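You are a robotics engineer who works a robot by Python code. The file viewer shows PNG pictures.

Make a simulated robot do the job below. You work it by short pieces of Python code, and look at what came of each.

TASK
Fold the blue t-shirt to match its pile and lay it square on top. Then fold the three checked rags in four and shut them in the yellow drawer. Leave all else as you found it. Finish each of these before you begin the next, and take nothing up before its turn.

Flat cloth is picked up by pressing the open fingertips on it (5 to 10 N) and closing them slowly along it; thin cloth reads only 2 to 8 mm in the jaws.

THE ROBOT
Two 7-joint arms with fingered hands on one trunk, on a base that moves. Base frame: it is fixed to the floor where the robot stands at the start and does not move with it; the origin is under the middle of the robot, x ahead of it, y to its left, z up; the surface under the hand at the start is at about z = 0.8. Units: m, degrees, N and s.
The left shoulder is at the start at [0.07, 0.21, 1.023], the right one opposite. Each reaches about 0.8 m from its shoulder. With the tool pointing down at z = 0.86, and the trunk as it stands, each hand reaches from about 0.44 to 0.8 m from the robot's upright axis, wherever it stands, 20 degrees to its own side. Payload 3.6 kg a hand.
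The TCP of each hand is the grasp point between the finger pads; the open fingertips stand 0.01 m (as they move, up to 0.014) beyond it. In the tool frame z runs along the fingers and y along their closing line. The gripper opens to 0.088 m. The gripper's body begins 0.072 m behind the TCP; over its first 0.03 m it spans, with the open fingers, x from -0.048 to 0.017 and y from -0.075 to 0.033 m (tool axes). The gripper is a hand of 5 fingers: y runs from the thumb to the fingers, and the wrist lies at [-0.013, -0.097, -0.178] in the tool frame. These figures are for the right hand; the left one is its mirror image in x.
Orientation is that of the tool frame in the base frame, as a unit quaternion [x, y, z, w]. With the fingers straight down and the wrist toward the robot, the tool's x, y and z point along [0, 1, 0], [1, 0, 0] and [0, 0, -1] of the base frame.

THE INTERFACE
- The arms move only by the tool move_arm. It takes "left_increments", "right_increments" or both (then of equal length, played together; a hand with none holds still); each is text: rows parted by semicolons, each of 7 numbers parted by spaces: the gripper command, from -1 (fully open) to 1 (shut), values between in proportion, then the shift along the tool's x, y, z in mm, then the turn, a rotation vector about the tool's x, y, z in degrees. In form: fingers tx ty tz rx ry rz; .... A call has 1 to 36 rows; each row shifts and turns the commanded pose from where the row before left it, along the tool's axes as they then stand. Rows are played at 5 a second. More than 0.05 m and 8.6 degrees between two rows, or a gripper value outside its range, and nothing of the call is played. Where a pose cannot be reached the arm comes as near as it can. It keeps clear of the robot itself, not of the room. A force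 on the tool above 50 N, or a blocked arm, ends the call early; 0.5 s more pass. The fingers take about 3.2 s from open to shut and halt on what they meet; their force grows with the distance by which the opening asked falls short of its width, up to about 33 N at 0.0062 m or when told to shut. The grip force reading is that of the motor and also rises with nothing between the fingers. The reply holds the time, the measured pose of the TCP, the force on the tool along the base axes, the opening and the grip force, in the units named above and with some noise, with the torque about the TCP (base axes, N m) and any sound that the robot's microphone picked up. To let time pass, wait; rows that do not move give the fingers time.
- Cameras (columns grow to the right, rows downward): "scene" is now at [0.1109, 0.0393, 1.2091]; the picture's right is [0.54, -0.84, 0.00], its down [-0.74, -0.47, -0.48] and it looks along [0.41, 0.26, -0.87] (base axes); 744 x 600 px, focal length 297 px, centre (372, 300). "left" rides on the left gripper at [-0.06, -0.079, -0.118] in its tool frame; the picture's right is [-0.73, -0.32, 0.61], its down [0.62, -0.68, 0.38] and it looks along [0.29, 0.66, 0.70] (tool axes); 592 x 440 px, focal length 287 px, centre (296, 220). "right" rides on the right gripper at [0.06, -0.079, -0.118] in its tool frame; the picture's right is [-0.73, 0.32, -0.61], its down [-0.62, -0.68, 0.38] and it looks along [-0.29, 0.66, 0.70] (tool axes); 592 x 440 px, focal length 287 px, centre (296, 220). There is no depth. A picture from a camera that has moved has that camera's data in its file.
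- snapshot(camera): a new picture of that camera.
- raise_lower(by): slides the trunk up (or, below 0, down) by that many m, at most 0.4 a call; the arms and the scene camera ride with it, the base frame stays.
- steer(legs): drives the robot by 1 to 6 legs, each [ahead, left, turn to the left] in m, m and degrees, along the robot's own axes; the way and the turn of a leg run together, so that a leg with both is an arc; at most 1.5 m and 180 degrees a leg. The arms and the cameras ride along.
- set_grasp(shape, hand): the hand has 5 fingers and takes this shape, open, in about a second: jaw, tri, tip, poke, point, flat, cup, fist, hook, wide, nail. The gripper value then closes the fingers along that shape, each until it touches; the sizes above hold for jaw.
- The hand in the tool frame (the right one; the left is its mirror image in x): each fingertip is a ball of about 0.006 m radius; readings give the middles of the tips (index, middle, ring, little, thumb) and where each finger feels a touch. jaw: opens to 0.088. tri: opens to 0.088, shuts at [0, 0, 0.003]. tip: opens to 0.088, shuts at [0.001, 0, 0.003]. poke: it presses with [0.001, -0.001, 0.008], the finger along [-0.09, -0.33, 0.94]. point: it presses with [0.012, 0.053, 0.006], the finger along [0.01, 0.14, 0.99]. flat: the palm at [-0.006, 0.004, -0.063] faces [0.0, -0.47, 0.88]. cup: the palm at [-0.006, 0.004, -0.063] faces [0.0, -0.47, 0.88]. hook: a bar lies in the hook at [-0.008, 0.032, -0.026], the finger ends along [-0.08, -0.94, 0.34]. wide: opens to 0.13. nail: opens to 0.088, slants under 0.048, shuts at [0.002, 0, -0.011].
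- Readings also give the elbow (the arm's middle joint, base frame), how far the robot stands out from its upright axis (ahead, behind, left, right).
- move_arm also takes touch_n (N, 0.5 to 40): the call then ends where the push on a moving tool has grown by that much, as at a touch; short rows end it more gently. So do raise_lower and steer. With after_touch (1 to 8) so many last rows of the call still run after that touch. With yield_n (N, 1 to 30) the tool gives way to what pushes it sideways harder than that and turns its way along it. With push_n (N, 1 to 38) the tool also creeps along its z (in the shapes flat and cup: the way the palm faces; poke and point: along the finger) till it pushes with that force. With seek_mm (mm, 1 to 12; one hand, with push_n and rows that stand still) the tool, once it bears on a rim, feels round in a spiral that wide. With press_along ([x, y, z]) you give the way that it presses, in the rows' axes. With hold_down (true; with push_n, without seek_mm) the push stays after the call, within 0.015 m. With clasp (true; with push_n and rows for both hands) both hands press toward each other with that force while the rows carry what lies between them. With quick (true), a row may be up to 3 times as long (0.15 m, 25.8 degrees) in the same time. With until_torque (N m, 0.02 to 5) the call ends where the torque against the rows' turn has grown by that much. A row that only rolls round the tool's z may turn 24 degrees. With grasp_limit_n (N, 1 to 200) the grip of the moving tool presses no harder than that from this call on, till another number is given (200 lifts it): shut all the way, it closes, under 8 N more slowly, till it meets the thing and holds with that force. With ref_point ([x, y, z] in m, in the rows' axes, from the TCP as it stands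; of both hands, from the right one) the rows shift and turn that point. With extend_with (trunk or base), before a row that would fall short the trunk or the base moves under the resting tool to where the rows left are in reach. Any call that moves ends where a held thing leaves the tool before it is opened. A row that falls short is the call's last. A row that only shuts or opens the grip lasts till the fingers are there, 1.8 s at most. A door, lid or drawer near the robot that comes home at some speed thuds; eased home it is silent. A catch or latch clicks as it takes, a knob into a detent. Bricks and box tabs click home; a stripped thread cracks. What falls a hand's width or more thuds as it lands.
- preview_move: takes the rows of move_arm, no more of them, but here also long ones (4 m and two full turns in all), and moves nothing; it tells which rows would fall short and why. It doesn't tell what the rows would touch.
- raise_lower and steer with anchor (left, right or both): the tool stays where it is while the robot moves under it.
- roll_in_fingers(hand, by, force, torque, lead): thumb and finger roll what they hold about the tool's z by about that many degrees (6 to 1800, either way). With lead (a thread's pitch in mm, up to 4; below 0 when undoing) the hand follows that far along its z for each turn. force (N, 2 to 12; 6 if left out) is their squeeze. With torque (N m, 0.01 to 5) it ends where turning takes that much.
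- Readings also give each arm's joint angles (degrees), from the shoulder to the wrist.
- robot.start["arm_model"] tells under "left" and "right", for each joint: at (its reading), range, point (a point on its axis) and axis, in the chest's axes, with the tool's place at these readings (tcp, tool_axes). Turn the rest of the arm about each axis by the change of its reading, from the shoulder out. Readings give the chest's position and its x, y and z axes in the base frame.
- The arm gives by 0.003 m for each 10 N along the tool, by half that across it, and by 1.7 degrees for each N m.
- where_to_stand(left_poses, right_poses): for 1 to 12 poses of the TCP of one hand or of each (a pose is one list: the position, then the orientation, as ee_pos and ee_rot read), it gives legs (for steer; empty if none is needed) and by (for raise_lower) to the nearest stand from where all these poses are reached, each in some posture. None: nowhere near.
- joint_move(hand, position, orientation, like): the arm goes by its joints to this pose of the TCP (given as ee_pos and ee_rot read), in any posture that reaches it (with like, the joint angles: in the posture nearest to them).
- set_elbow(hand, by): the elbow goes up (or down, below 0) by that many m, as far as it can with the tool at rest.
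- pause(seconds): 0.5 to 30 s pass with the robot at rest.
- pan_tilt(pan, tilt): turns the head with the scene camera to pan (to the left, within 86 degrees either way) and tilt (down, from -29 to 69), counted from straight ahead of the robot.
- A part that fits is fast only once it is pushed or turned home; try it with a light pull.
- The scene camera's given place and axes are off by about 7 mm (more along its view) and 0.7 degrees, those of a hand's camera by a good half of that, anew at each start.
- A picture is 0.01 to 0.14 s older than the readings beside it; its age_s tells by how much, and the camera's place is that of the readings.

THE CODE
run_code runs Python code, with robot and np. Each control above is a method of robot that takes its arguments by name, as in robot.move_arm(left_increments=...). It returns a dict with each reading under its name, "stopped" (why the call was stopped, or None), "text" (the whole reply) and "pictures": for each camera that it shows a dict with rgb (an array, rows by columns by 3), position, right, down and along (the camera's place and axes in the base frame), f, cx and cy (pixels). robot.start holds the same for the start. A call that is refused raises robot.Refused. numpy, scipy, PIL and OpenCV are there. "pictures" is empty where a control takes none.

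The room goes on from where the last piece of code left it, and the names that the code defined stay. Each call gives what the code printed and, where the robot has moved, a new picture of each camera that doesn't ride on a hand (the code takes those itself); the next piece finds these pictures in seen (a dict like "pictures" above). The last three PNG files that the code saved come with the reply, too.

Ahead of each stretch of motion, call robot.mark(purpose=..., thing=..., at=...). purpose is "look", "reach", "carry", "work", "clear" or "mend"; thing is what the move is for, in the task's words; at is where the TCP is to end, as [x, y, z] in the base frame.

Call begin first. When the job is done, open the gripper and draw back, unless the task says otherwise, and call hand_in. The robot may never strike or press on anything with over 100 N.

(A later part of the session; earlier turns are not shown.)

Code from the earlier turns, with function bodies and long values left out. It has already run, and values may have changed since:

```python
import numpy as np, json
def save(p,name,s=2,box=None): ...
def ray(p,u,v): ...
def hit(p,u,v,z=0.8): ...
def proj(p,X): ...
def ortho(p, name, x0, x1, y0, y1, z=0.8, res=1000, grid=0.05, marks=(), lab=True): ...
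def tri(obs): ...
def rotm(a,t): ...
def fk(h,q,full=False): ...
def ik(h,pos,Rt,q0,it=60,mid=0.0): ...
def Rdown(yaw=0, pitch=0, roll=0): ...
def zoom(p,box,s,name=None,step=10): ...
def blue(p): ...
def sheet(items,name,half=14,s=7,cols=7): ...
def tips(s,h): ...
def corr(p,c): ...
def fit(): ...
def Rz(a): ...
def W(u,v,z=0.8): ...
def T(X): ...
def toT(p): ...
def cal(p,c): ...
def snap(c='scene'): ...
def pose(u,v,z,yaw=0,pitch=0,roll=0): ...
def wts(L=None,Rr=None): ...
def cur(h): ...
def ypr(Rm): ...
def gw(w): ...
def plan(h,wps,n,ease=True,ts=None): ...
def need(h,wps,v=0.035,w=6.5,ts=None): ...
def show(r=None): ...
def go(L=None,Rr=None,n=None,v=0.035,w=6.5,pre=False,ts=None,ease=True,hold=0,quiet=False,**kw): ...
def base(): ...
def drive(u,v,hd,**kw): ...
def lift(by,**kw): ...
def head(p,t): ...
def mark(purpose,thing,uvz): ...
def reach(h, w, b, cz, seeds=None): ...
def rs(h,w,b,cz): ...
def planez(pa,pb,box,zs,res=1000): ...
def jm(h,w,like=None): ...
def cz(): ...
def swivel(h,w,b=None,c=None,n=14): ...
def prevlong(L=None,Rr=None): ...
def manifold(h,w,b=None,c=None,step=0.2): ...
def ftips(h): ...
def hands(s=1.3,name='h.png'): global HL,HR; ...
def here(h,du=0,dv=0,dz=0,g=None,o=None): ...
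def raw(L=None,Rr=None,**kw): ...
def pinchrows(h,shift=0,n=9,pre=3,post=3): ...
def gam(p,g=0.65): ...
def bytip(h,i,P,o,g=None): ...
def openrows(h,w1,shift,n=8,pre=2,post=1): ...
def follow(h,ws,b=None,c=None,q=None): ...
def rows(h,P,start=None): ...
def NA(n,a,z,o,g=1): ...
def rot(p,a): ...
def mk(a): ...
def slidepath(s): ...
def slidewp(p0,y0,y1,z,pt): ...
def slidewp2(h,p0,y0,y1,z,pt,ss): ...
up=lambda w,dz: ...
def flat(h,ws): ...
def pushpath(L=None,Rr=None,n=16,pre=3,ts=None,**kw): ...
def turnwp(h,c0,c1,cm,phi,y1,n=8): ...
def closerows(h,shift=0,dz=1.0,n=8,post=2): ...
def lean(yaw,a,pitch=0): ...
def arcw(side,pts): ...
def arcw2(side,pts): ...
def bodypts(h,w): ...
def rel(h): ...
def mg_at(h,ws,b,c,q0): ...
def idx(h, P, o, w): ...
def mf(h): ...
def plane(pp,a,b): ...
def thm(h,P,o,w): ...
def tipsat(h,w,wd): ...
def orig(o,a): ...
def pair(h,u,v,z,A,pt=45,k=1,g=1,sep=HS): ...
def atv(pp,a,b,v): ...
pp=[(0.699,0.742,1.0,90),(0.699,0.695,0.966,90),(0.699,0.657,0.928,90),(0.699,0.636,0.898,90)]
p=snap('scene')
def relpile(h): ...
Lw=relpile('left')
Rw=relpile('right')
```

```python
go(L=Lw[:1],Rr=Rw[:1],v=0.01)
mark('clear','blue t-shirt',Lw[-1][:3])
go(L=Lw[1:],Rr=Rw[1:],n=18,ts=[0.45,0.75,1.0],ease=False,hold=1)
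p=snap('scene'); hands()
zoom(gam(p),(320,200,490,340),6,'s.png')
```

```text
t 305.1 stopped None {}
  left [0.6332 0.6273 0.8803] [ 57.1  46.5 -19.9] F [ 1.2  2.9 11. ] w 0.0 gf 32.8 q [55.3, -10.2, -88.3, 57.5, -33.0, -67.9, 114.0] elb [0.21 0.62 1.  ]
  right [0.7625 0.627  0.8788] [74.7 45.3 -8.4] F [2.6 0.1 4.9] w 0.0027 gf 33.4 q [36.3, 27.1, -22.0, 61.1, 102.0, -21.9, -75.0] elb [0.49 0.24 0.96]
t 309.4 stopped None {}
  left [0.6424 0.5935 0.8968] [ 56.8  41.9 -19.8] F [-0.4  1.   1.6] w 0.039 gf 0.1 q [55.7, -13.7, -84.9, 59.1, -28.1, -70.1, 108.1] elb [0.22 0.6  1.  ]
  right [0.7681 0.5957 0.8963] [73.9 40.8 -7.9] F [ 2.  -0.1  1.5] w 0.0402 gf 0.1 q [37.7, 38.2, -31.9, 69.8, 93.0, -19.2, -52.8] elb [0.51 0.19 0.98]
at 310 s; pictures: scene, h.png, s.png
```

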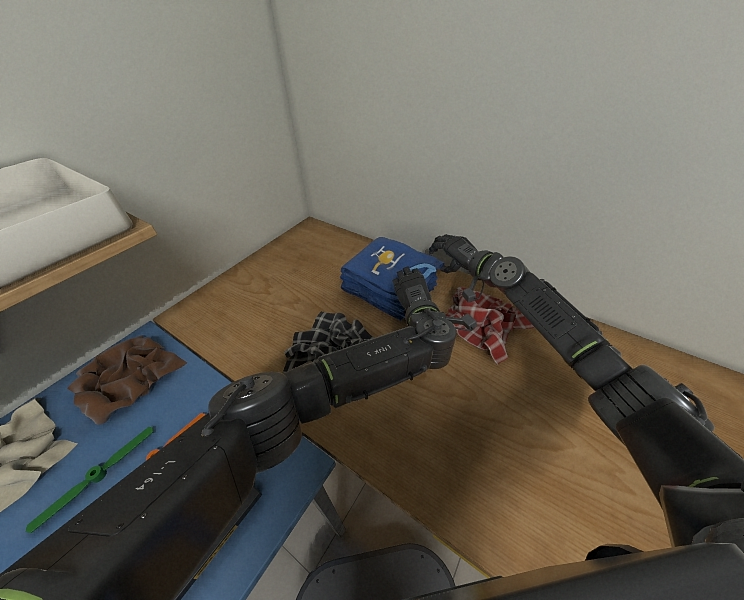

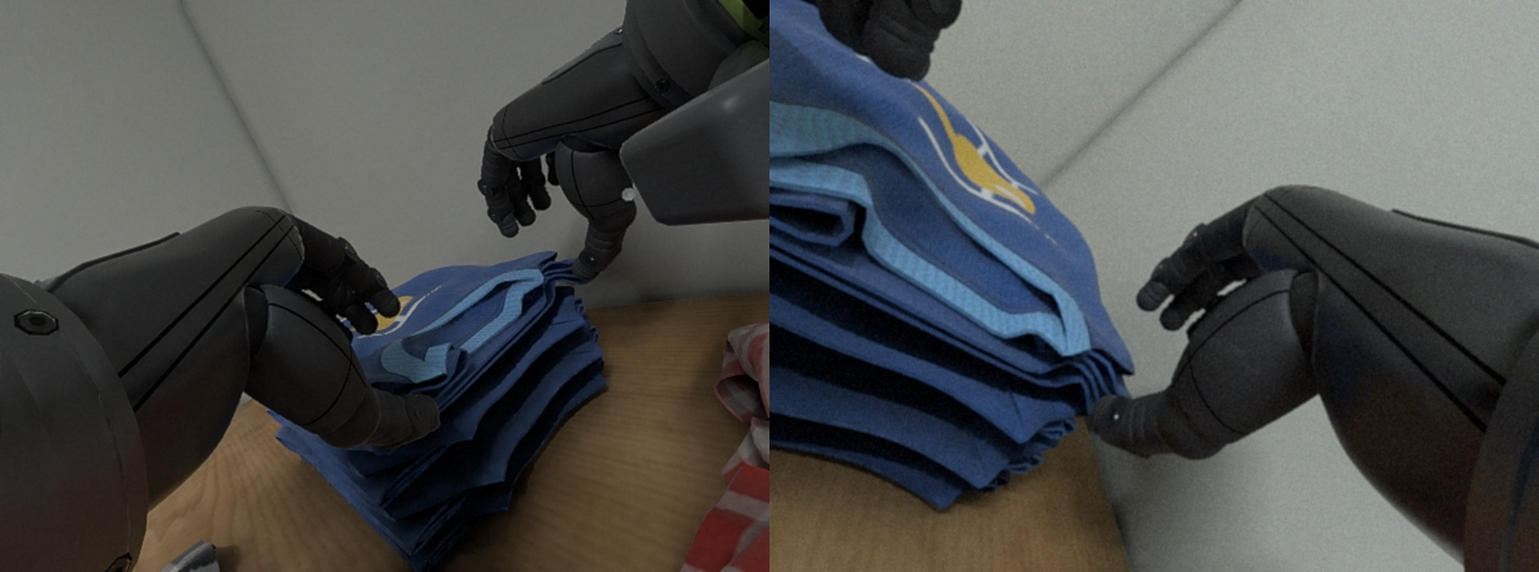

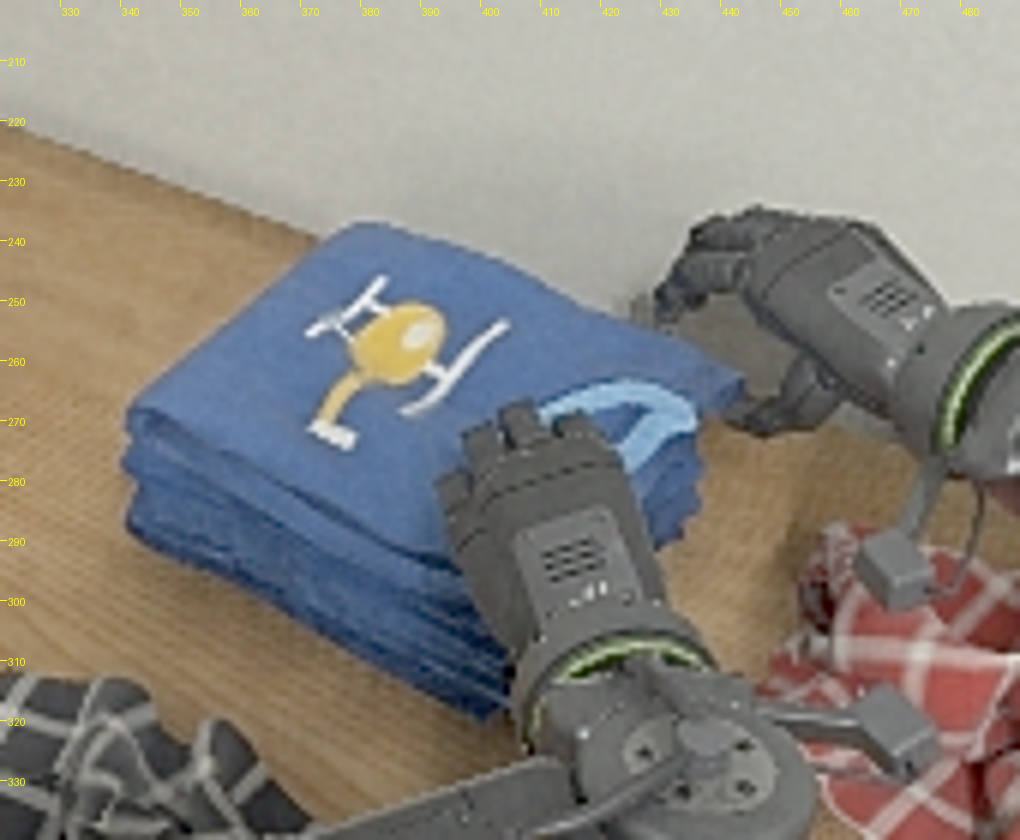

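```python
print(np.round(hit(p,309,217,0.8),3))
for uv in [(156,228),(127,212),(0,296)]:
    print(uv,[atv(p,*uv,v) for v in (0.85,0.9,0.95,1.15)])
for uv in [(140,530),(188,497),(125,518)]:
    print([np.round(hit(p,*uv,z),3) for z in (0.82,0.9)])
print(np.round(ftips('left'),3)); print(np.round(ftips('right'),3))
```

```text
[0.865 1.146 0.8  ]
(156, 228) [array([0.308, 0.85 , 1.147]), array([0.323, 0.9  , 1.122]), array([0.337, 0.95 , 1.098]), array([0.395, 1.15 , 1.   ])]
(127, 212) [array([0.289, 0.85 , 1.18 ]), array([0.301, 0.9  , 1.16 ]), array([0.313, 0.95 , 1.139]), array([0.363, 1.15 , 1.056])]
(0, 296) [array([0.142, 0.85 , 1.152]), array([0.138, 0.9  , 1.128]), array([0.134, 0.95 , 1.105]), array([0.119, 1.15 , 1.009])]
[array([0.034, 0.725, 0.82 ]), array([0.055, 0.677, 0.9  ])]
[array([0.098, 0.703, 0.82 ]), array([0.11 , 0.659, 0.9  ])]
[array([0.029, 0.759, 0.82 ]), array([0.051, 0.706, 0.9  ])]
[[0.658 0.607 0.913]
 [0.649 0.618 0.909]
 [0.638 0.626 0.908]
 [0.623 0.633 0.913]
 [0.634 0.578 0.877]]
[[0.77  0.618 0.911]
 [0.783 0.613 0.912]
 [0.795 0.606 0.916]
 [0.804 0.597 0.926]
 [0.763 0.577 0.877]]
at 310 s; pictures: none, as the robot has not moved
```

```python
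Lw=[(0.625,0.565,0.925,50,38,-16,gw(0.04)),(0.49,0.57,0.945,35,15,0,gw(0.04))]
Rw=[(0.755,0.555,0.93,70,36,-6,gw(0.04)),(0.66,0.27,0.96,60,10,0,gw(0.04))]
follow('left',Lw); follow('right',Rw)
r=go(L=Lw,Rr=Rw,pre=True)
mark('clear','blue t-shirt',Lw[-1][:3])
if 'every row' in r['text']:
    go(L=Lw,Rr=Rw)
    p=snap('scene'); hands()
    zoom(gam(p),(270,210,550,400),4,'s.png',20)
    ortho(gam(p),'o.png',0.55,0.87,0.53,0.89,0.882,res=2400,grid=0.02);
```

```text
left [0.625, 0.565, 0.925, 50.0, 38.0, -16.0] [ 44 -14 -66  72 -35 -67  84] err 0.000 mg 8 elb [0.19 0.58 0.96] wr [0.46 0.47 1.  ]
   left [0.49, 0.57, 0.945, 35.0, 15.0, 0.0] [ 15 -23 -36 107 -33 -81  17] err 0.024 mg 0 elb [0.13 0.47 0.9 ] wr [0.37 0.51 1.08]
   right [0.755, 0.555, 0.93, 70.0, 36.0, -6.0] [ 38  50 -37  83  69 -21 -16] err 0.000 mg 59 elb [0.52 0.14 1.01] wr [0.69 0.38 1.02]
   right [0.66, 0.27, 0.96, 60.0, 10.0, 0.0] [  1 127 -43 120  54  11  50] err 0.000 mg 20 elb [0.45 0.03 1.33] wr [0.61 0.15 1.12]
13 rows: every row is in reach
left fingertips at the last pose, as now bent (base frame): [[0.399, 0.666, 0.949], [0.388, 0.676, 0.948], [0.378, 0.685, 0.952], [0.368, 0.693, 0.962], [0.36, 0.633, 0.936]]
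right fingertips at the last pose, as now bent (base frame): [[0.602, 0.413, 0.962], [0.616, 0.409, 0.962], [0.629, 0.403, 0.965], [0.641, 0.399, 0.975], [0.59, 0.362, 0.954]]
t 314.0 stopped None {}
  left [0.4901 0.57   0.9452] [35.2 14.8 -0.2] F [0.  0.  0.7] w 0.039 gf 0.1 q [99.1, 3.8, -110.9, 108.0, 39.5, -79.3, 110.0] elb [0.2  0.72 1.2 ]
  right [0.6597 0.2703 0.9609] [59.7  9.9  0.1] F [1.7 0.2 1.3] w 0.0399 gf 0.0 q [33.2, 114.3, -58.1, 120.2, 115.2, -15.0, -21.1] elb [ 0.43 -0.04  1.26]
at 314 s; pictures: scene, h.png, s.png, o.png
```

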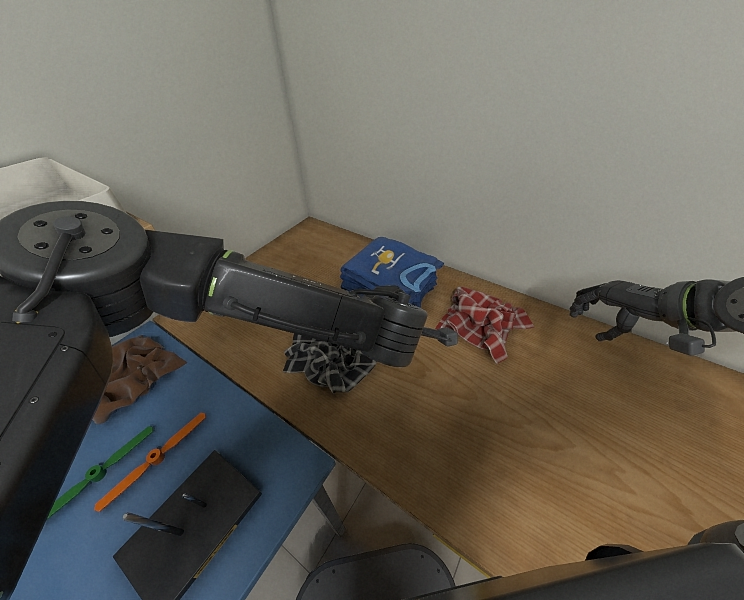

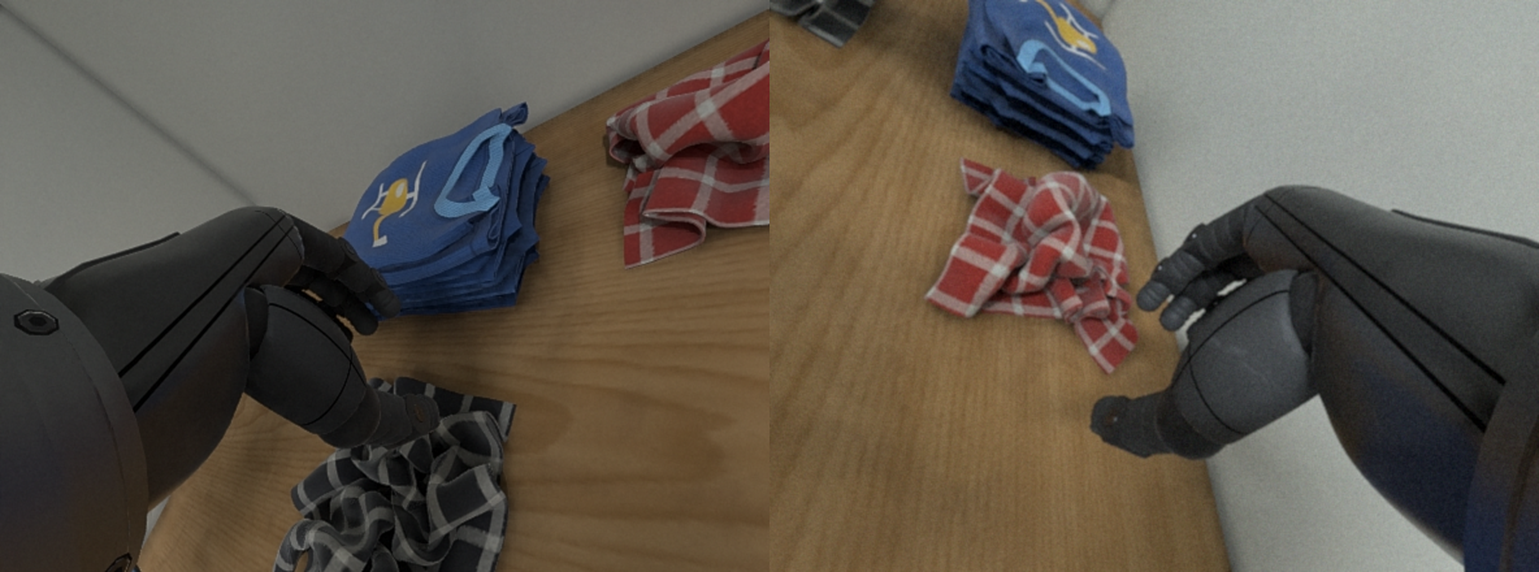

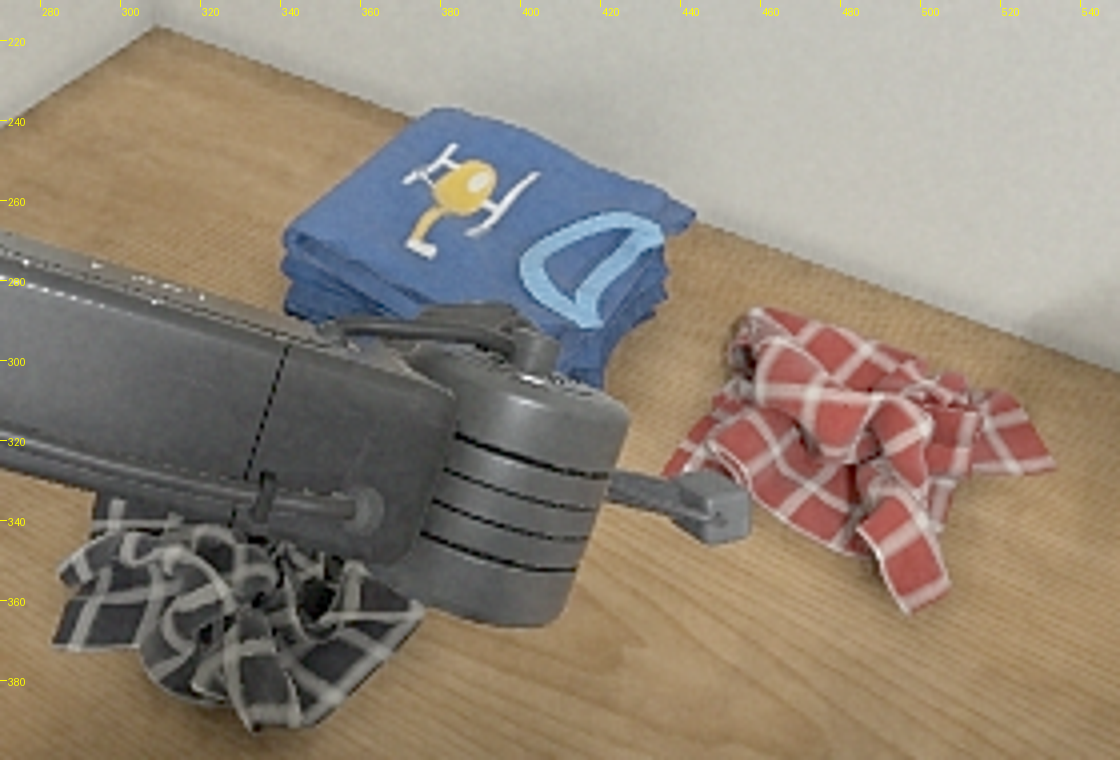

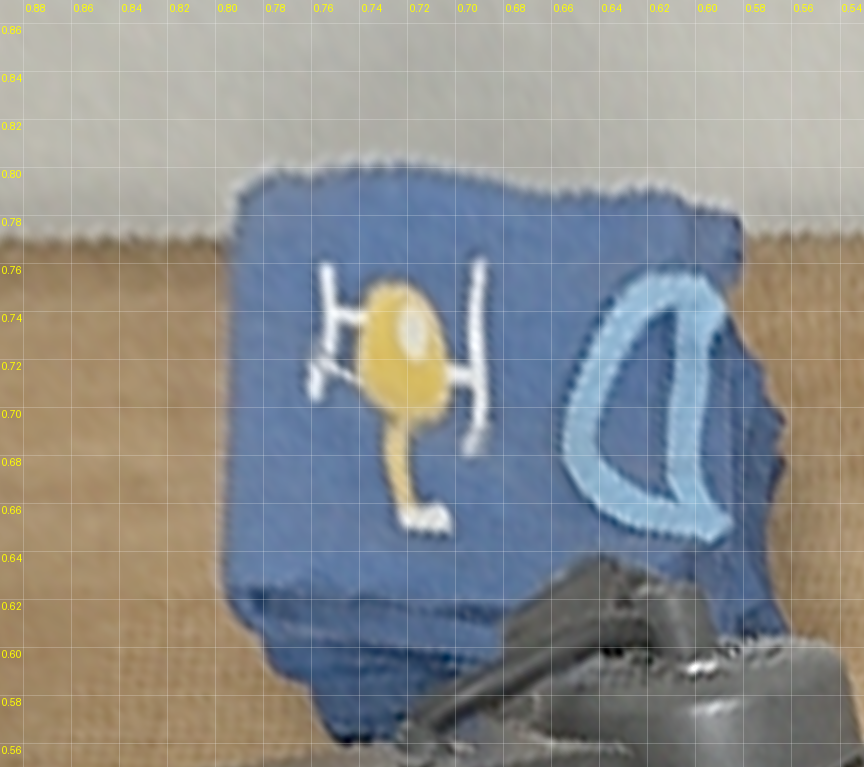

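```python
SH={'scene':p,'L':HL,'R':HR}
zoom(gam(HR,0.8),(105,105,305,305),5,'a.png',10)
zoom(gam(p,0.8),(425,275,545,375),8,'b.png',10)
zoom(gam(HL,0.8),(440,0,592,230),5,'c.png',10)
```

```text
at 314 s; pictures: a.png, b.png, c.png
```

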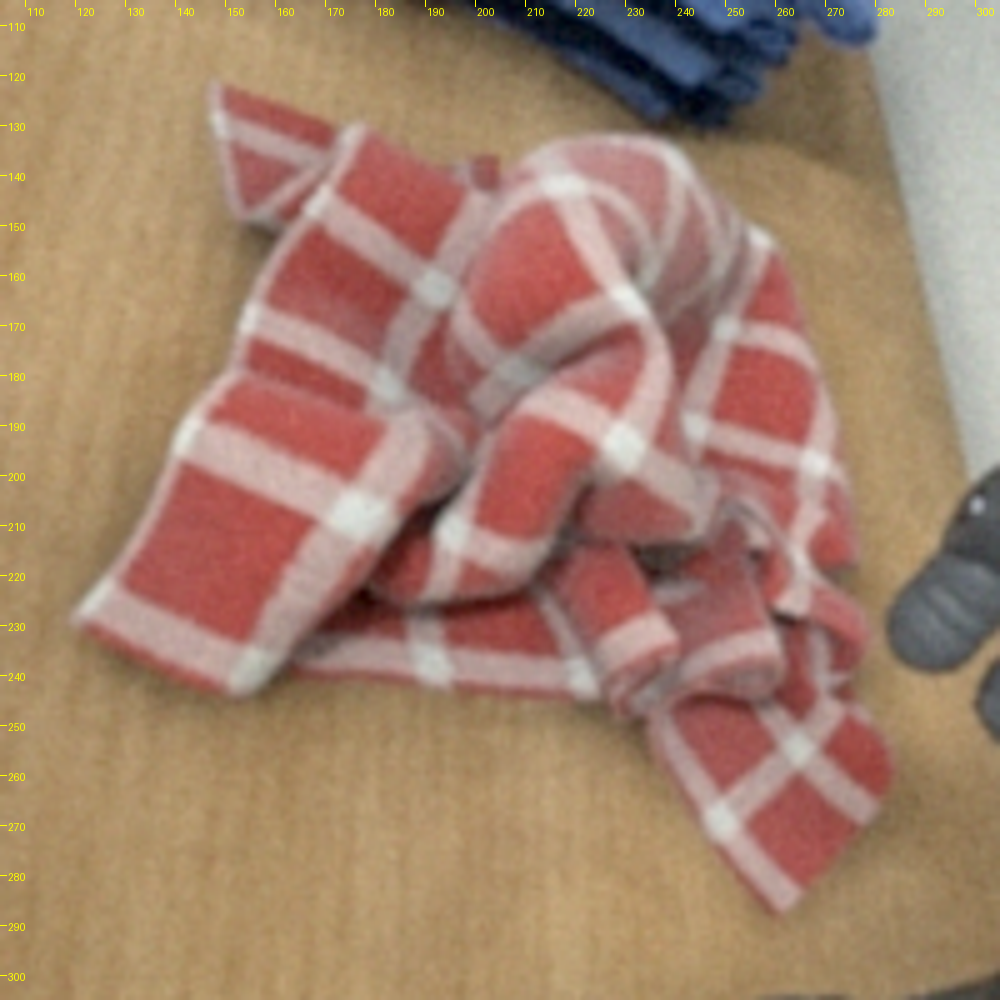

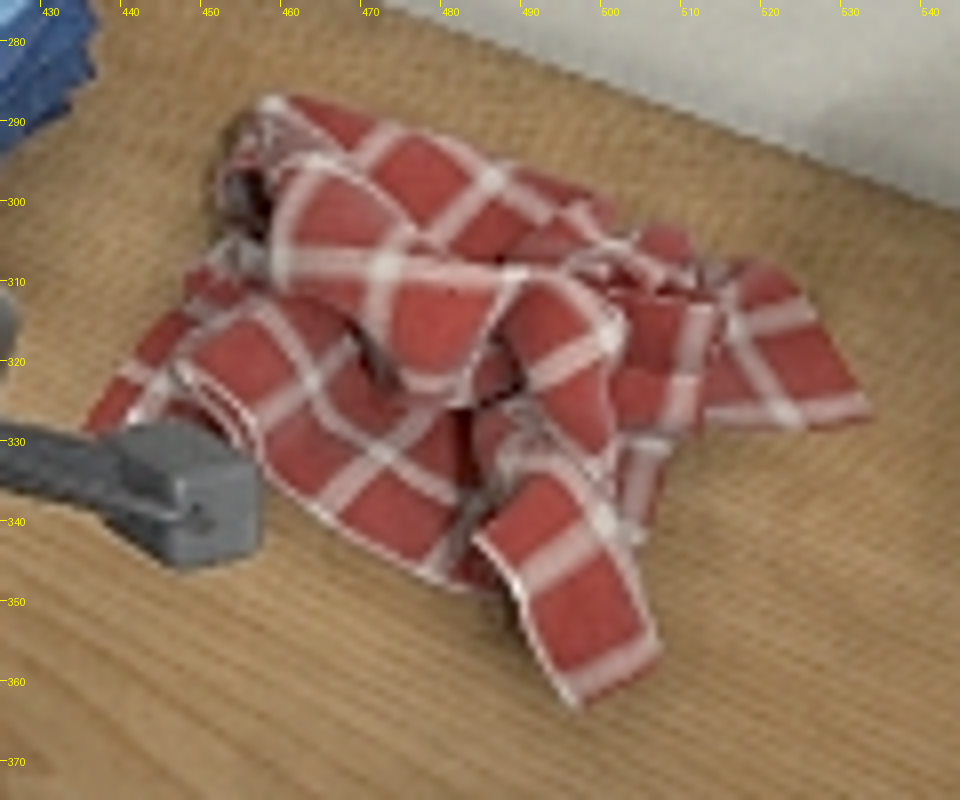

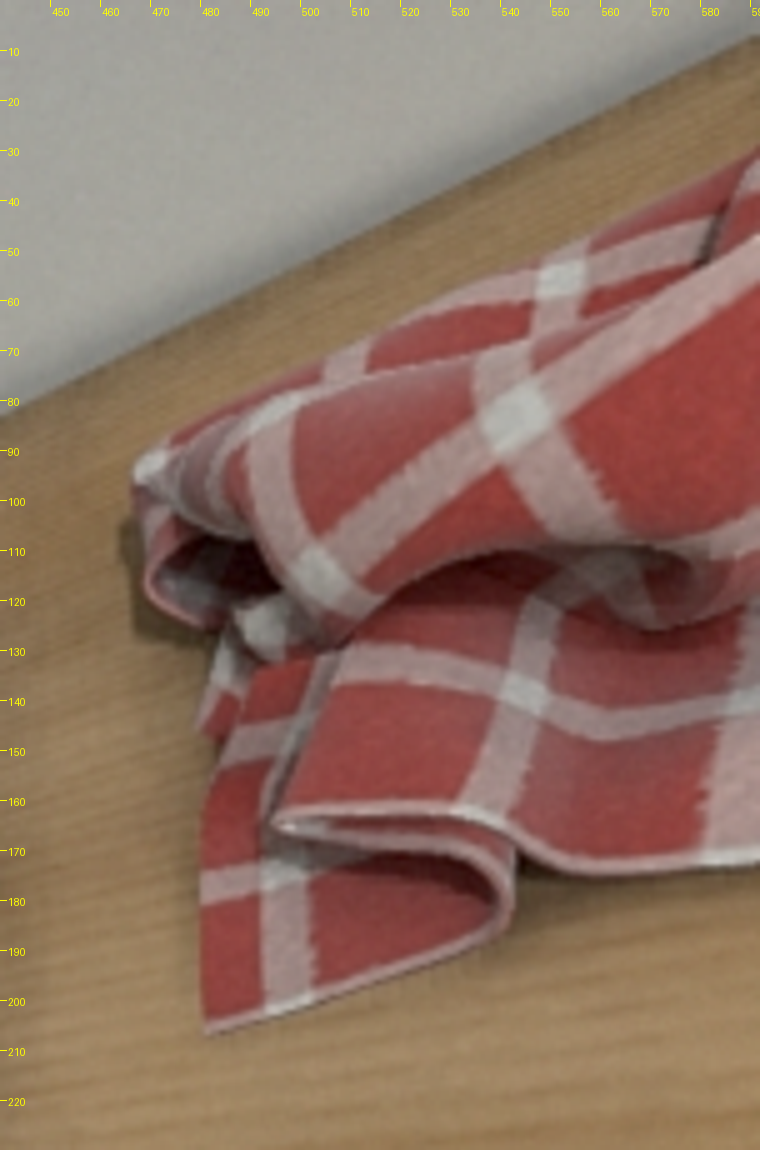

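```python
print('A',tri([(HL,481,206.5),(HR,147.5,121.5)]))
print('A hem end',tri([(HL,541,186),(HR,154,149)]))
print('A side',np.round(hit(HL,480,175,0.802),3), np.round(hit(HR,172,130,0.802),3))
print('B',tri([(p,497,364),(HR,119.5,229)]))
print('B side',tri([(p,507.5,356.5),(HR,154,244)]))
print('B hem',tri([(p,489.5,348.5),(HR,141,192)]), tri([(p,484,342),(HR,150,180)]))
print('B cross',tri([(p,500.5,340),(HR,177,207.5)]))
print('C',tri([(p,534,327),(HR,261,287.5)]))
ortho(gam(HR,0.8),'o.png',0.56,0.86,0.28,0.62,0.803,res=2600,grid=0.02);
```

```text
A (array([0.62510487, 0.52470855, 0.80424564]), [array([1.3, 1.5]), array([ 1.3, -0.6])])
A hem end (array([0.63459221, 0.48153728, 0.80534079]), [array([0.9, 0.9]), array([ 0.8, -0.3])])
A side [0.669 0.527 0.802] [0.654 0.529 0.802]
B (array([0.61409067, 0.37045275, 0.8029746 ]), [array([0.2, 0.9]), array([ 2. , -1.2])])
B side (array([0.64260959, 0.35779226, 0.8077457 ]), [array([0.1, 0.5]), array([ 1.1, -0.7])])
B hem (array([0.62154841, 0.39704106, 0.83050602]), [array([0.1, 1.1]), array([ 2.4, -1.3])]) (array([0.62794199, 0.41221602, 0.83383062]), [array([0.1, 1.5]), array([ 3.3, -1.6])])
B cross (array([0.65187344, 0.38466249, 0.83697608]), [array([0. , 0.8]), array([ 1.7, -0.9])])
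C (array([0.76798717, 0.32847556, 0.80057071]), [array([-0. ,  0.5]), array([ 1. , -0.5])])
at 314 s; pictures: o.png
```

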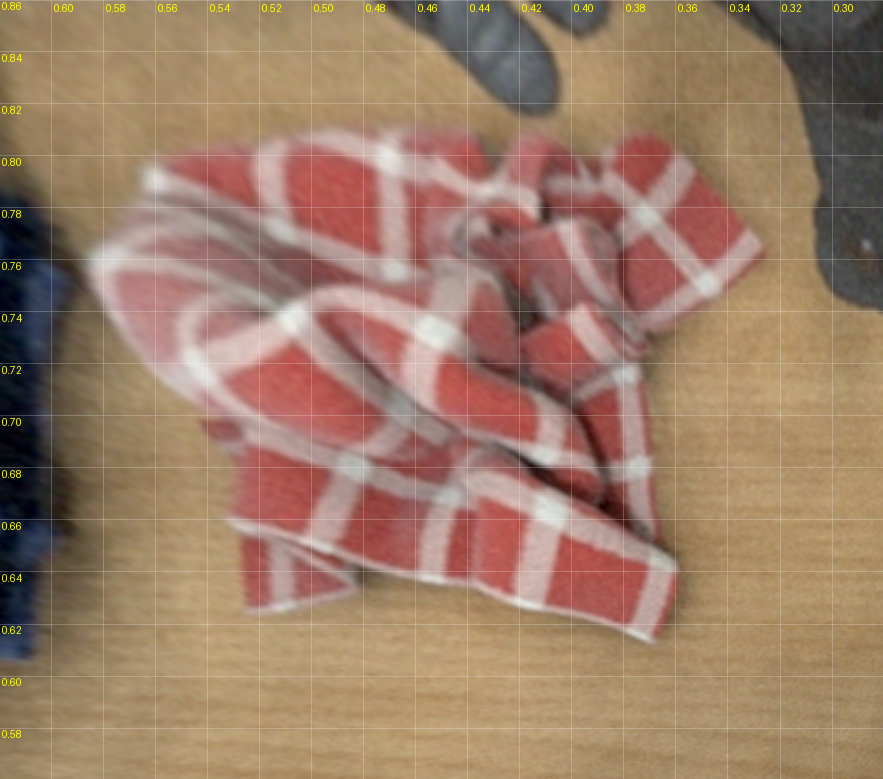

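```python
print('pleat tip',tri([(HL,494,165),(HR,176,130)]))
print('pleat hem',tri([(HL,536,163),(HR,168,145)]))
print('pleat low',tri([(HL,585,172),(HR,155,168)]))
def pin(h,P,yaw,w=0.022,z=0.8115,pitch=5,roll=0):
    # P: thumb tip centre (u,v); returns TCP waypoint
    o=(yaw,pitch,roll); loc=np.array([0,-(w/2+0.0062),0.003]); q=Rdown(*o)@loc
    return (P[0]-q[0],P[1]-q[1],z,*o,gw(w))
wl=pin('left',(0.6145,0.525),-25,0.019); wr=pin('right',(0.604,0.363),30,0.024)
print(tipsat('left',wl,0.019)); print(tipsat('right',wr,0.024))
print(bodypts('left',wl)); print(bodypts('right',wr))
up=lambda w,dz,du=0,dv=0,g=None:(w[0]+du,w[1]+dv,w[2]+dz,*w[3:6],w[6] if g is None else g)
follow('left',[up(wl,0.06),wl]); follow('right',[up(wr,0.06),wr])
go(L=[up(wl,0.08,-0.03),up(wl,0.03),wl],Rr=[up(wr,0.08,-0.01,-0.02),up(wr,0.035),wr],pre=True)
```

```text
pleat tip (array([0.65245401, 0.50803101, 0.82365791]), [array([1.7, 1.8]), array([ 1.6, -0.8])])
pleat hem (array([0.645098  , 0.48022857, 0.82108414]), [array([1.7, 1.7]), array([ 1.4, -0.7])])
pleat low (array([0.63849571, 0.45464074, 0.80511203]), [array([2. , 1.9]), array([ 1.6, -0.7])])
('idx', array([0.64 , 0.507, 0.81 ]), 'ring', array([0.652, 0.533, 0.813]), 'thumb', array([0.614, 0.525, 0.807]))
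('idx', array([0.633, 0.385, 0.81 ]), 'ring', array([0.646, 0.361, 0.813]), 'thumb', array([0.604, 0.363, 0.807]))
{'cam': [0.522, 0.502, 0.922], 'wrist': [0.532, 0.578, 0.98], 'b0': [0.574, 0.597, 0.89], 'b1': [0.672, 0.551, 0.899], 'b2': [0.547, 0.538, 0.89], 'b3': [0.644, 0.492, 0.899], 'thumb_open': [0.601, 0.531, 0.808], 'index': [0.645, 0.505, 0.81], 'little': [0.661, 0.543, 0.825]}
{'cam': [0.512, 0.379, 0.922], 'wrist': [0.529, 0.305, 0.98], 'b0': [0.572, 0.289, 0.89], 'b1': [0.666, 0.343, 0.899], 'b2': [0.54, 0.346, 0.89], 'b3': [0.633, 0.399, 0.899], 'thumb_open': [0.594, 0.357, 0.808], 'index': [0.634, 0.386, 0.81], 'little': [0.654, 0.35, 0.825]}
   left [0.628, 0.519, 0.871, -25.0, 5.0, 0.0] [ 73 -14 -85  43  82 -43 -16] err 0.000 mg 8 elb [0.25 0.62 1.08] wr [0.53 0.58 1.04]
   left [0.628, 0.519, 0.812, -25.0, 5.0, 0.0] [ 64 -20 -78  29  79 -40 -29] err 0.000 mg 2 elb [0.25 0.58 1.05] wr [0.53 0.58 0.98]
   right [0.619, 0.372, 0.871, 30.0, 5.0, 0.0] [-47 147 -11 129 164  42 -12] err 0.047 mg 0 elb [0.53 0.22 1.31] wr [0.53 0.28 1.03]
   right [0.619, 0.372, 0.812, 30.0, 5.0, 0.0] [-60 147  -6 123 164  48 -13] err 0.046 mg 0 elb [0.55 0.24 1.26] wr [0.53 0.29 0.98]
19 rows: right hand would fall short: row 9, 10, 11, 13 (row 9: joint 2, 5 at its end (1 is at the shoulder); short by 0.005 m and 1.0 degrees; another posture of the arm reaches the last pose; with extend_with the robot looks for a place from which the rows are in reach)
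left fingertips at the last pose, as now bent (base frame): [[0.547, 0.614, 0.811], [0.551, 0.628, 0.81], [0.554, 0.641, 0.814], [0.558, 0.653, 0.825], [0.498, 0.632, 0.807]]
right fingertips at the last pose, as now bent (base frame): [[0.557, 0.5, 0.811], [0.566, 0.49, 0.811], [0.575, 0.479, 0.814], [0.584, 0.47, 0.824], [0.52, 0.462, 0.807]]
at 314 s; pictures: scene
```

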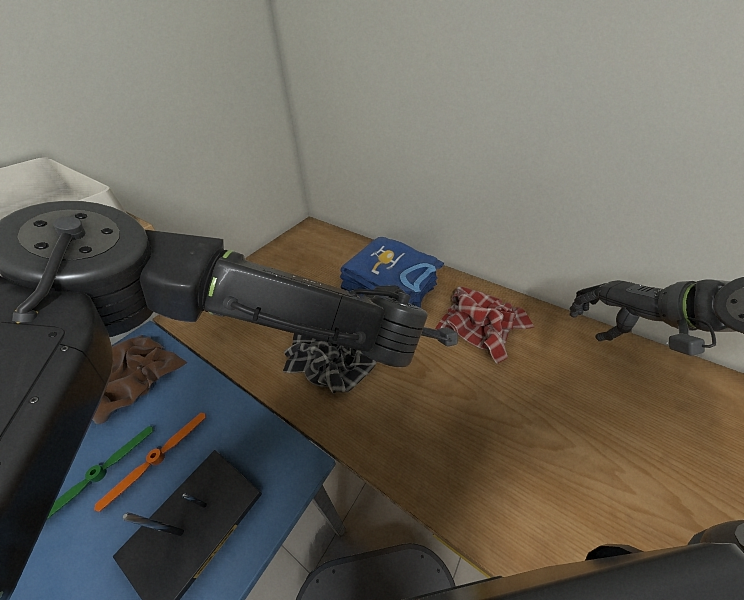

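```python
for b in [(0.02,0.30,12),(0.0,0.28,14),(-0.02,0.28,12)]:
    print(b)
    follow('left',[(0.63,0.50,0.87,-30,5,0),(0.63,0.50,0.8115,-30,5,0)],b,None,[60,20,-60,70,60,-40,20])
    follow('right',[up(wr,0.06),wr,(0.56,0.27,0.84,30,10,0)],b,None,[50,60,-50,100,80,-30,0])
```

```text
(0.02, 0.3, 12)
   left [0.63, 0.5, 0.87, -30.0, 5.0, 0.0] [ 64  28 -71  74  67 -48   0] err 0.000 mg 33 elb [0.27 0.69 1.05] wr [0.54 0.57 1.04]
   left [0.63, 0.5, 0.812, -30.0, 5.0, 0.0] [ 59  25 -70  67  65 -43  -5] err 0.000 mg 38 elb [0.27 0.67 1.02] wr [0.54 0.57 0.98]
   right [0.619, 0.372, 0.871, 30.0, 5.0, 0.0] [ 65  29 -78  91  38 -60  50] err 0.000 mg 21 elb [0.41 0.04 1.05] wr [0.53 0.3  1.04]
   right [0.619, 0.372, 0.812, 30.0, 5.0, 0.0] [ 60  27 -79  85  32 -53  50] err 0.000 mg 27 elb [0.4  0.05 1.02] wr [0.53 0.3  0.98]
   right [0.56, 0.27, 0.84, 30.0, 10.0, 0.0] [ 52  51 -75 114  24 -54  57] err 0.000 mg 27 elb [ 0.35 -0.07  1.04] wr [0.46 0.2  1.  ]
(0.0, 0.28, 14)
   left [0.63, 0.5, 0.87, -30.0, 5.0, 0.0] [ 66  22 -69  62  72 -48 -11] err 0.000 mg 33 elb [0.26 0.65 1.05] wr [0.54 0.57 1.04]
   left [0.63, 0.5, 0.812, -30.0, 5.0, 0.0] [ 61  18 -67  54  72 -43 -18] err 0.000 mg 38 elb [0.26 0.63 1.03] wr [0.54 0.57 0.98]
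   right [0.619, 0.372, 0.871, 30.0, 5.0, 0.0] [ 65  27 -76  85  39 -59  48] err 0.000 mg 22 elb [0.4  0.04 1.05] wr [0.53 0.3  1.04]
   right [0.619, 0.372, 0.812, 30.0, 5.0, 0.0] [ 60  25 -78  79  34 -52  48] err 0.000 mg 28 elb [0.39 0.05 1.02] wr [0.53 0.3  0.98]
   right [0.56, 0.27, 0.84, 30.0, 10.0, 0.0] [ 53  49 -74 110  25 -54  56] err 0.000 mg 27 elb [ 0.34 -0.07  1.03] wr [0.46 0.2  1.  ]
(-0.02, 0.28, 12)
   left [0.63, 0.5, 0.87, -30.0, 5.0, 0.0] [ 67  21 -67  56  74 -48 -14] err 0.000 mg 33 elb [0.26 0.64 1.06] wr [0.54 0.57 1.04]
   left [0.63, 0.5, 0.812, -30.0, 5.0, 0.0] [ 61  17 -65  48  74 -43 -22] err 0.000 mg 38 elb [0.26 0.62 1.03] wr [0.54 0.57 0.98]
   right [0.619, 0.372, 0.871, 30.0, 5.0, 0.0] [ 66  22 -74  77  41 -57  42] err 0.000 mg 24 elb [0.38 0.06 1.05] wr [0.53 0.3  1.04]
   right [0.619, 0.372, 0.812, 30.0, 5.0, 0.0] [ 61  20 -76  70  36 -50  42] err 0.000 mg 31 elb [0.36 0.07 1.02] wr [0.53 0.3  0.98]
   right [0.56, 0.27, 0.84, 30.0, 10.0, 0.0] [ 54  45 -73 104  29 -52  51] err 0.000 mg 28 elb [ 0.32 -0.06  1.03] wr [0.46 0.2  1.  ]
at 314 s; pictures: none, as the robot has not moved
```

```python
mark('reach','red checked rag',wr[:3])
drive(-0.02,0.27,12)
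head(-2,55)
Rw=[up(wr,0.10,-0.04,-0.10),up(wr,0.04)]
Lw=[(0.55,0.53,0.93,-25,5,0,gw(0.026))]
r=go(L=Lw,Rr=Rw,pre=True)
if 'every row' in r['text']:
    go(L=Lw,Rr=Rw,hold=2)
    p=snap('scene'); hands()
    print(mf('left'),mf('right'))
```

```text
base [-0.027  0.27  11.8  ] None [0.53, 0.27, 0.27, 0.57]
18 rows: every row is in reach
left fingertips at the last pose, as now bent (base frame): [[0.467, 0.611, 0.929], [0.471, 0.625, 0.928], [0.474, 0.638, 0.932], [0.478, 0.65, 0.942], [0.418, 0.629, 0.925]]
right fingertips at the last pose, as now bent (base frame): [[0.557, 0.501, 0.851], [0.566, 0.49, 0.851], [0.575, 0.479, 0.854], [0.584, 0.47, 0.864], [0.52, 0.462, 0.847]]
t 322.6 stopped None {}
  left [0.5499 0.5301 0.9301] [-24.7   5.2  -0.3] F [0.3 0.3 0.1] w 0.0258 gf 0.0 q [104.1, 39.6, -122.4, 90.6, 87.3, -25.6, 19.7] elb [0.21 0.71 1.21]
  right [0.6194 0.372  0.8522] [29.8  5.   0. ] F [ 0.7 -0.2  0.9] w 0.0237 gf 0.2 q [53.9, 15.8, -56.6, 74.5, 30.0, -61.2, 30.9] elb [0.35 0.07 1.  ]
[ 0.05 -0.2  -0.01] [ 1.31 -0.14  0.91]
at 323 s; pictures: scene, h.png
```

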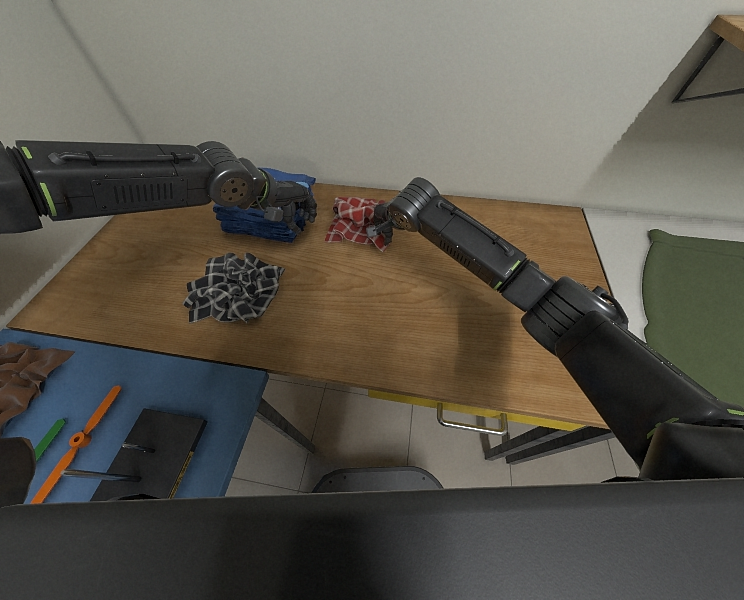

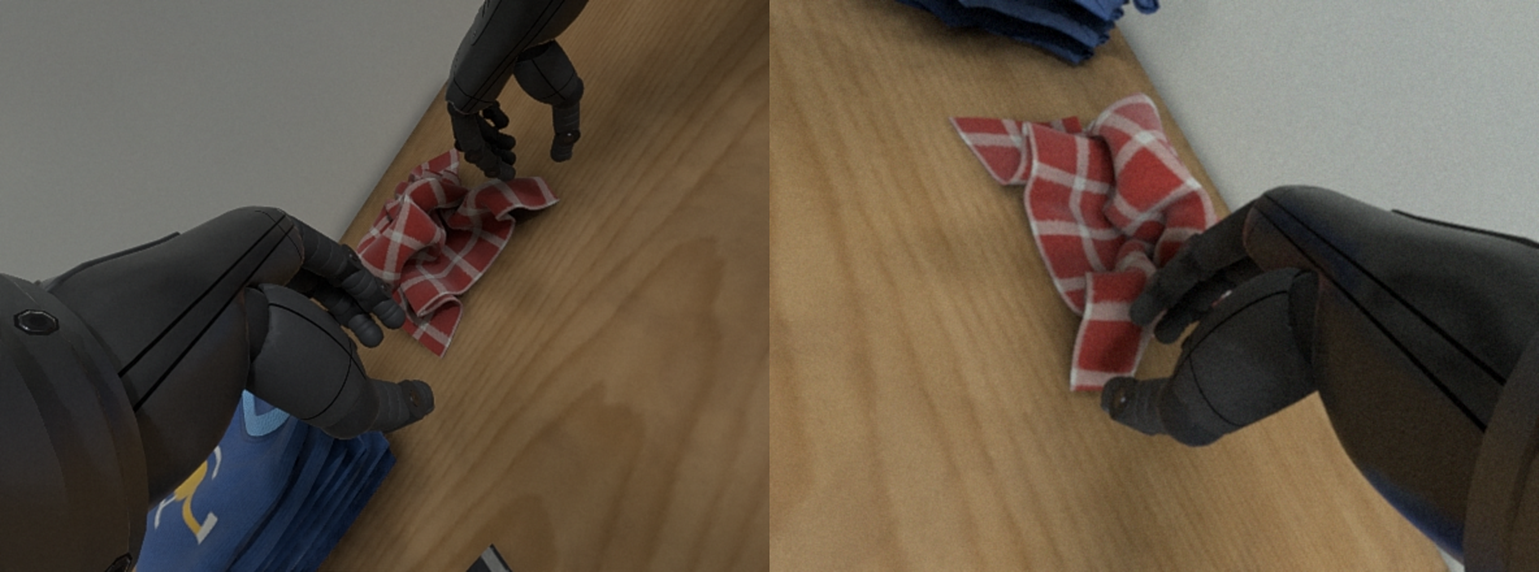

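```python
BK=p
print(tri([(HL,429,155),(HR,232,300)]))
print(tri([(HL,341,274),(HR,138,90)]))
zoom(gam(HL,0.8),(330,110,460,230),7,'a.png',10)
zoom(gam(HR,0.8),(200,190,320,320),7,'b.png',10)
ortho(gam(p,0.7),'o.png',0.30,0.62,0.54,0.88,0.805,res=2600,grid=0.02);
```

```text
(array([0.61771361, 0.37069509, 0.79919837]), [array([2.3, 0.7]), array([ 3. , -2.5])])
(array([0.62188609, 0.52350371, 0.80895874]), [array([1. , 0.6]), array([ 1.6, -0.7])])
at 323 s; pictures: a.png, b.png, o.png
```

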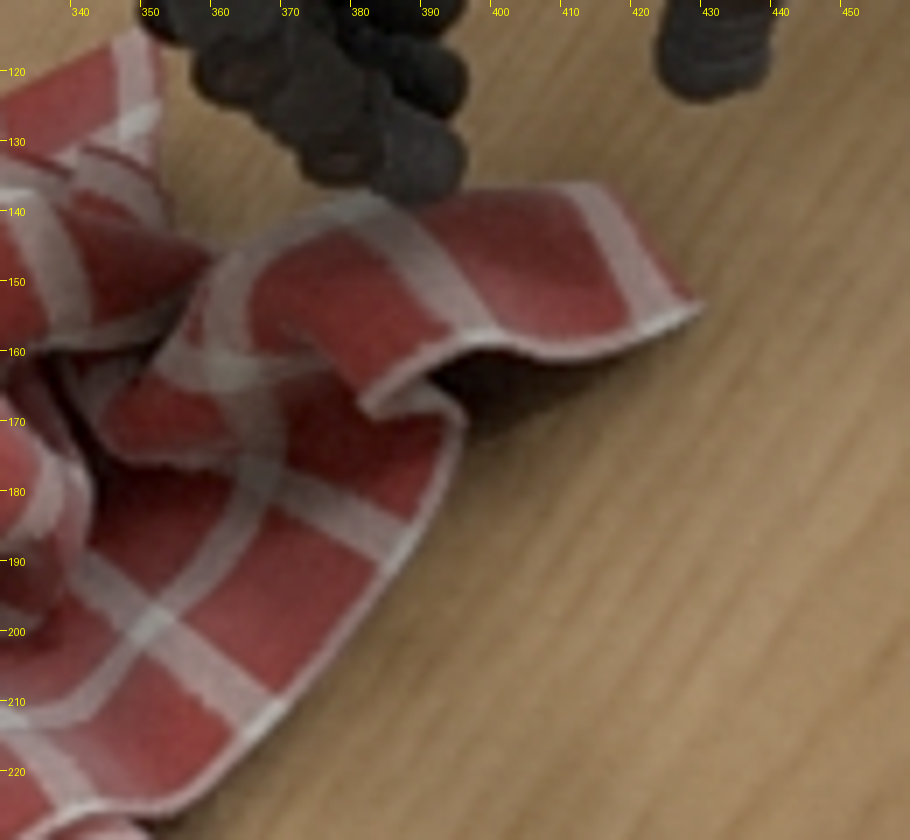

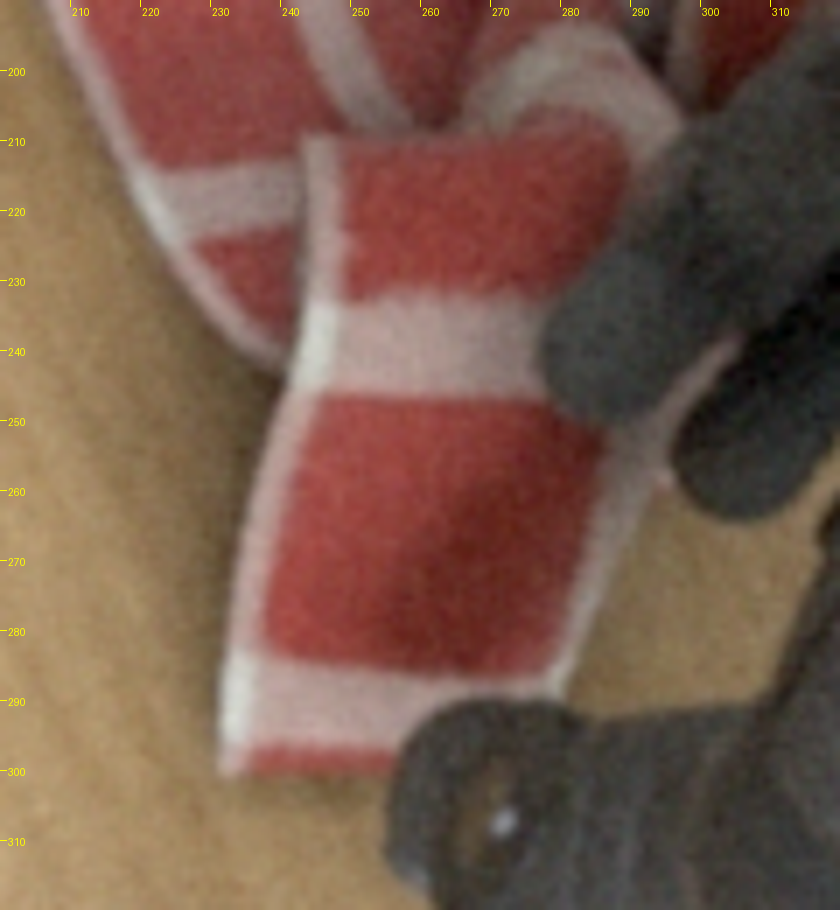

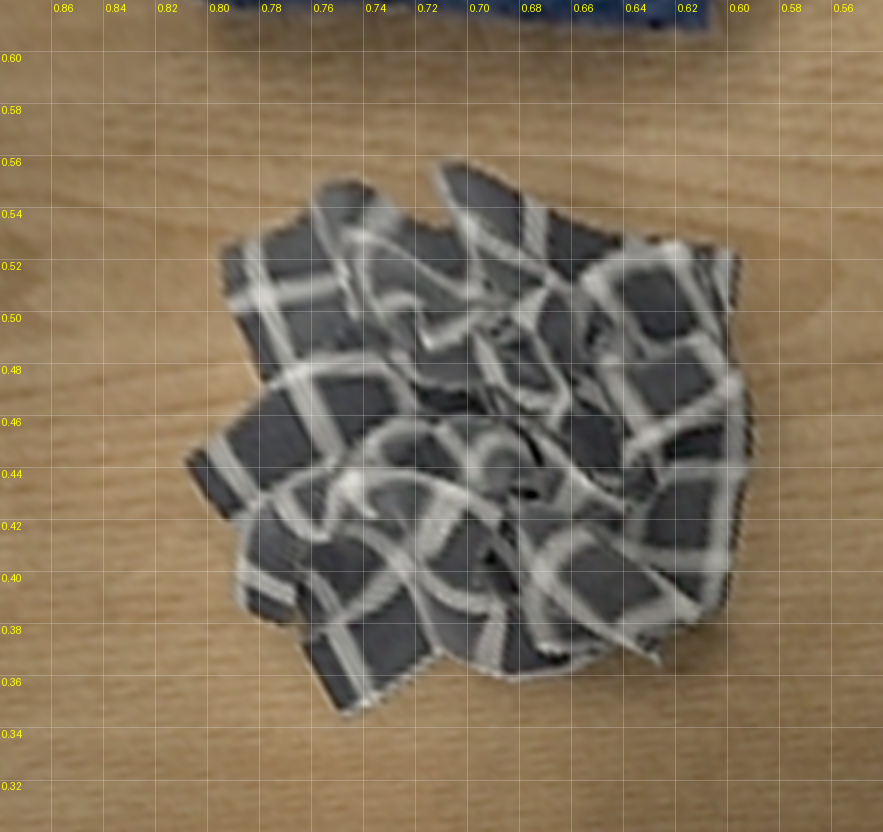

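```python
go(Rr=[wr],v=0.012,hold=2); print(mf('right'), np.round(ftips('right'),4))
hands(name='a.png')
raw(Rr=closerows('right',-11,0))
print(np.round(ftips('right'),4))
hands(name='b.png')
mark('work','red checked rag',(0.59,0.29,0.86))
go(Rr=[here('right',dz=0.02,du=-0.003,dv=-0.005),(0.585,0.285,0.86,30,10,0,1)],v=0.02)
p=snap('scene'); hands()
```

```text
t 324.3 stopped None {'right_touch': [None, None, None, None, [0.0027, -0.0207, 0.0103]]}
  left [0.5496 0.5302 0.9302] [-24.7   5.2  -0.3] F [ 0.1 -0.   0. ] w 0.0258 gf 0.0 q [104.1, 39.6, -122.4, 90.6, 87.3, -25.6, 19.6] elb [0.21 0.71 1.21]
  right [0.6192 0.3725 0.812 ] [30.4  4.9 -0. ] F [0.7 0.1 2.9] w 0.0237 gf 0.1 q [51.2, 14.4, -57.4, 69.5, 28.4, -55.4, 29.7] elb [0.34 0.08 0.98]
[ 0.92 -0.18  2.26] [[0.6323 0.3855 0.8094]
 [0.6389 0.3749 0.8105]
 [0.6465 0.3615 0.8135]
 [0.6534 0.3513 0.8239]
 [0.6029 0.363  0.8082]]
t 326.9 stopped None {}
  left [0.5499 0.53   0.93  ] [-24.7   5.2  -0.3] F [ 0.1 -0.   0.1] w 0.0258 gf 0.0 q [104.0, 39.5, -122.4, 90.6, 87.3, -25.6, 19.6] elb [0.21 0.71 1.21]
  right [0.6098 0.3666 0.8104] [30.3  4.9 -0. ] F [ 0.8 -0.2  1.5] w 0.0 gf 32.9 q [49.7, 16.1, -57.3, 73.3, 27.5, -56.6, 31.0] elb [0.34 0.07 0.98]
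[[0.6091 0.3728 0.8071]
 [0.6146 0.3577 0.8077]
 [0.6202 0.346  0.8103]
 [0.6279 0.3365 0.8215]
 [0.616  0.3696 0.8109]]
t 329.4 stopped None {}
  left [0.55   0.5299 0.93  ] [-24.7   5.2  -0.3] F [0.1 0.1 0.2] w 0.0258 gf 0.0 q [104.0, 39.5, -122.4, 90.5, 87.3, -25.6, 19.6] elb [0.21 0.71 1.21]
  right [0.5846 0.2847 0.8601] [29.8  9.9 -0.1] F [ 1.2 -0.3  0.8] w 0.0 gf 3.0 q [44.1, 33.9, -52.8, 98.1, 29.0, -60.3, 34.6] elb [ 0.31 -0.03  0.98]
at 329 s; pictures: scene, a.png, b.png, h.png
```

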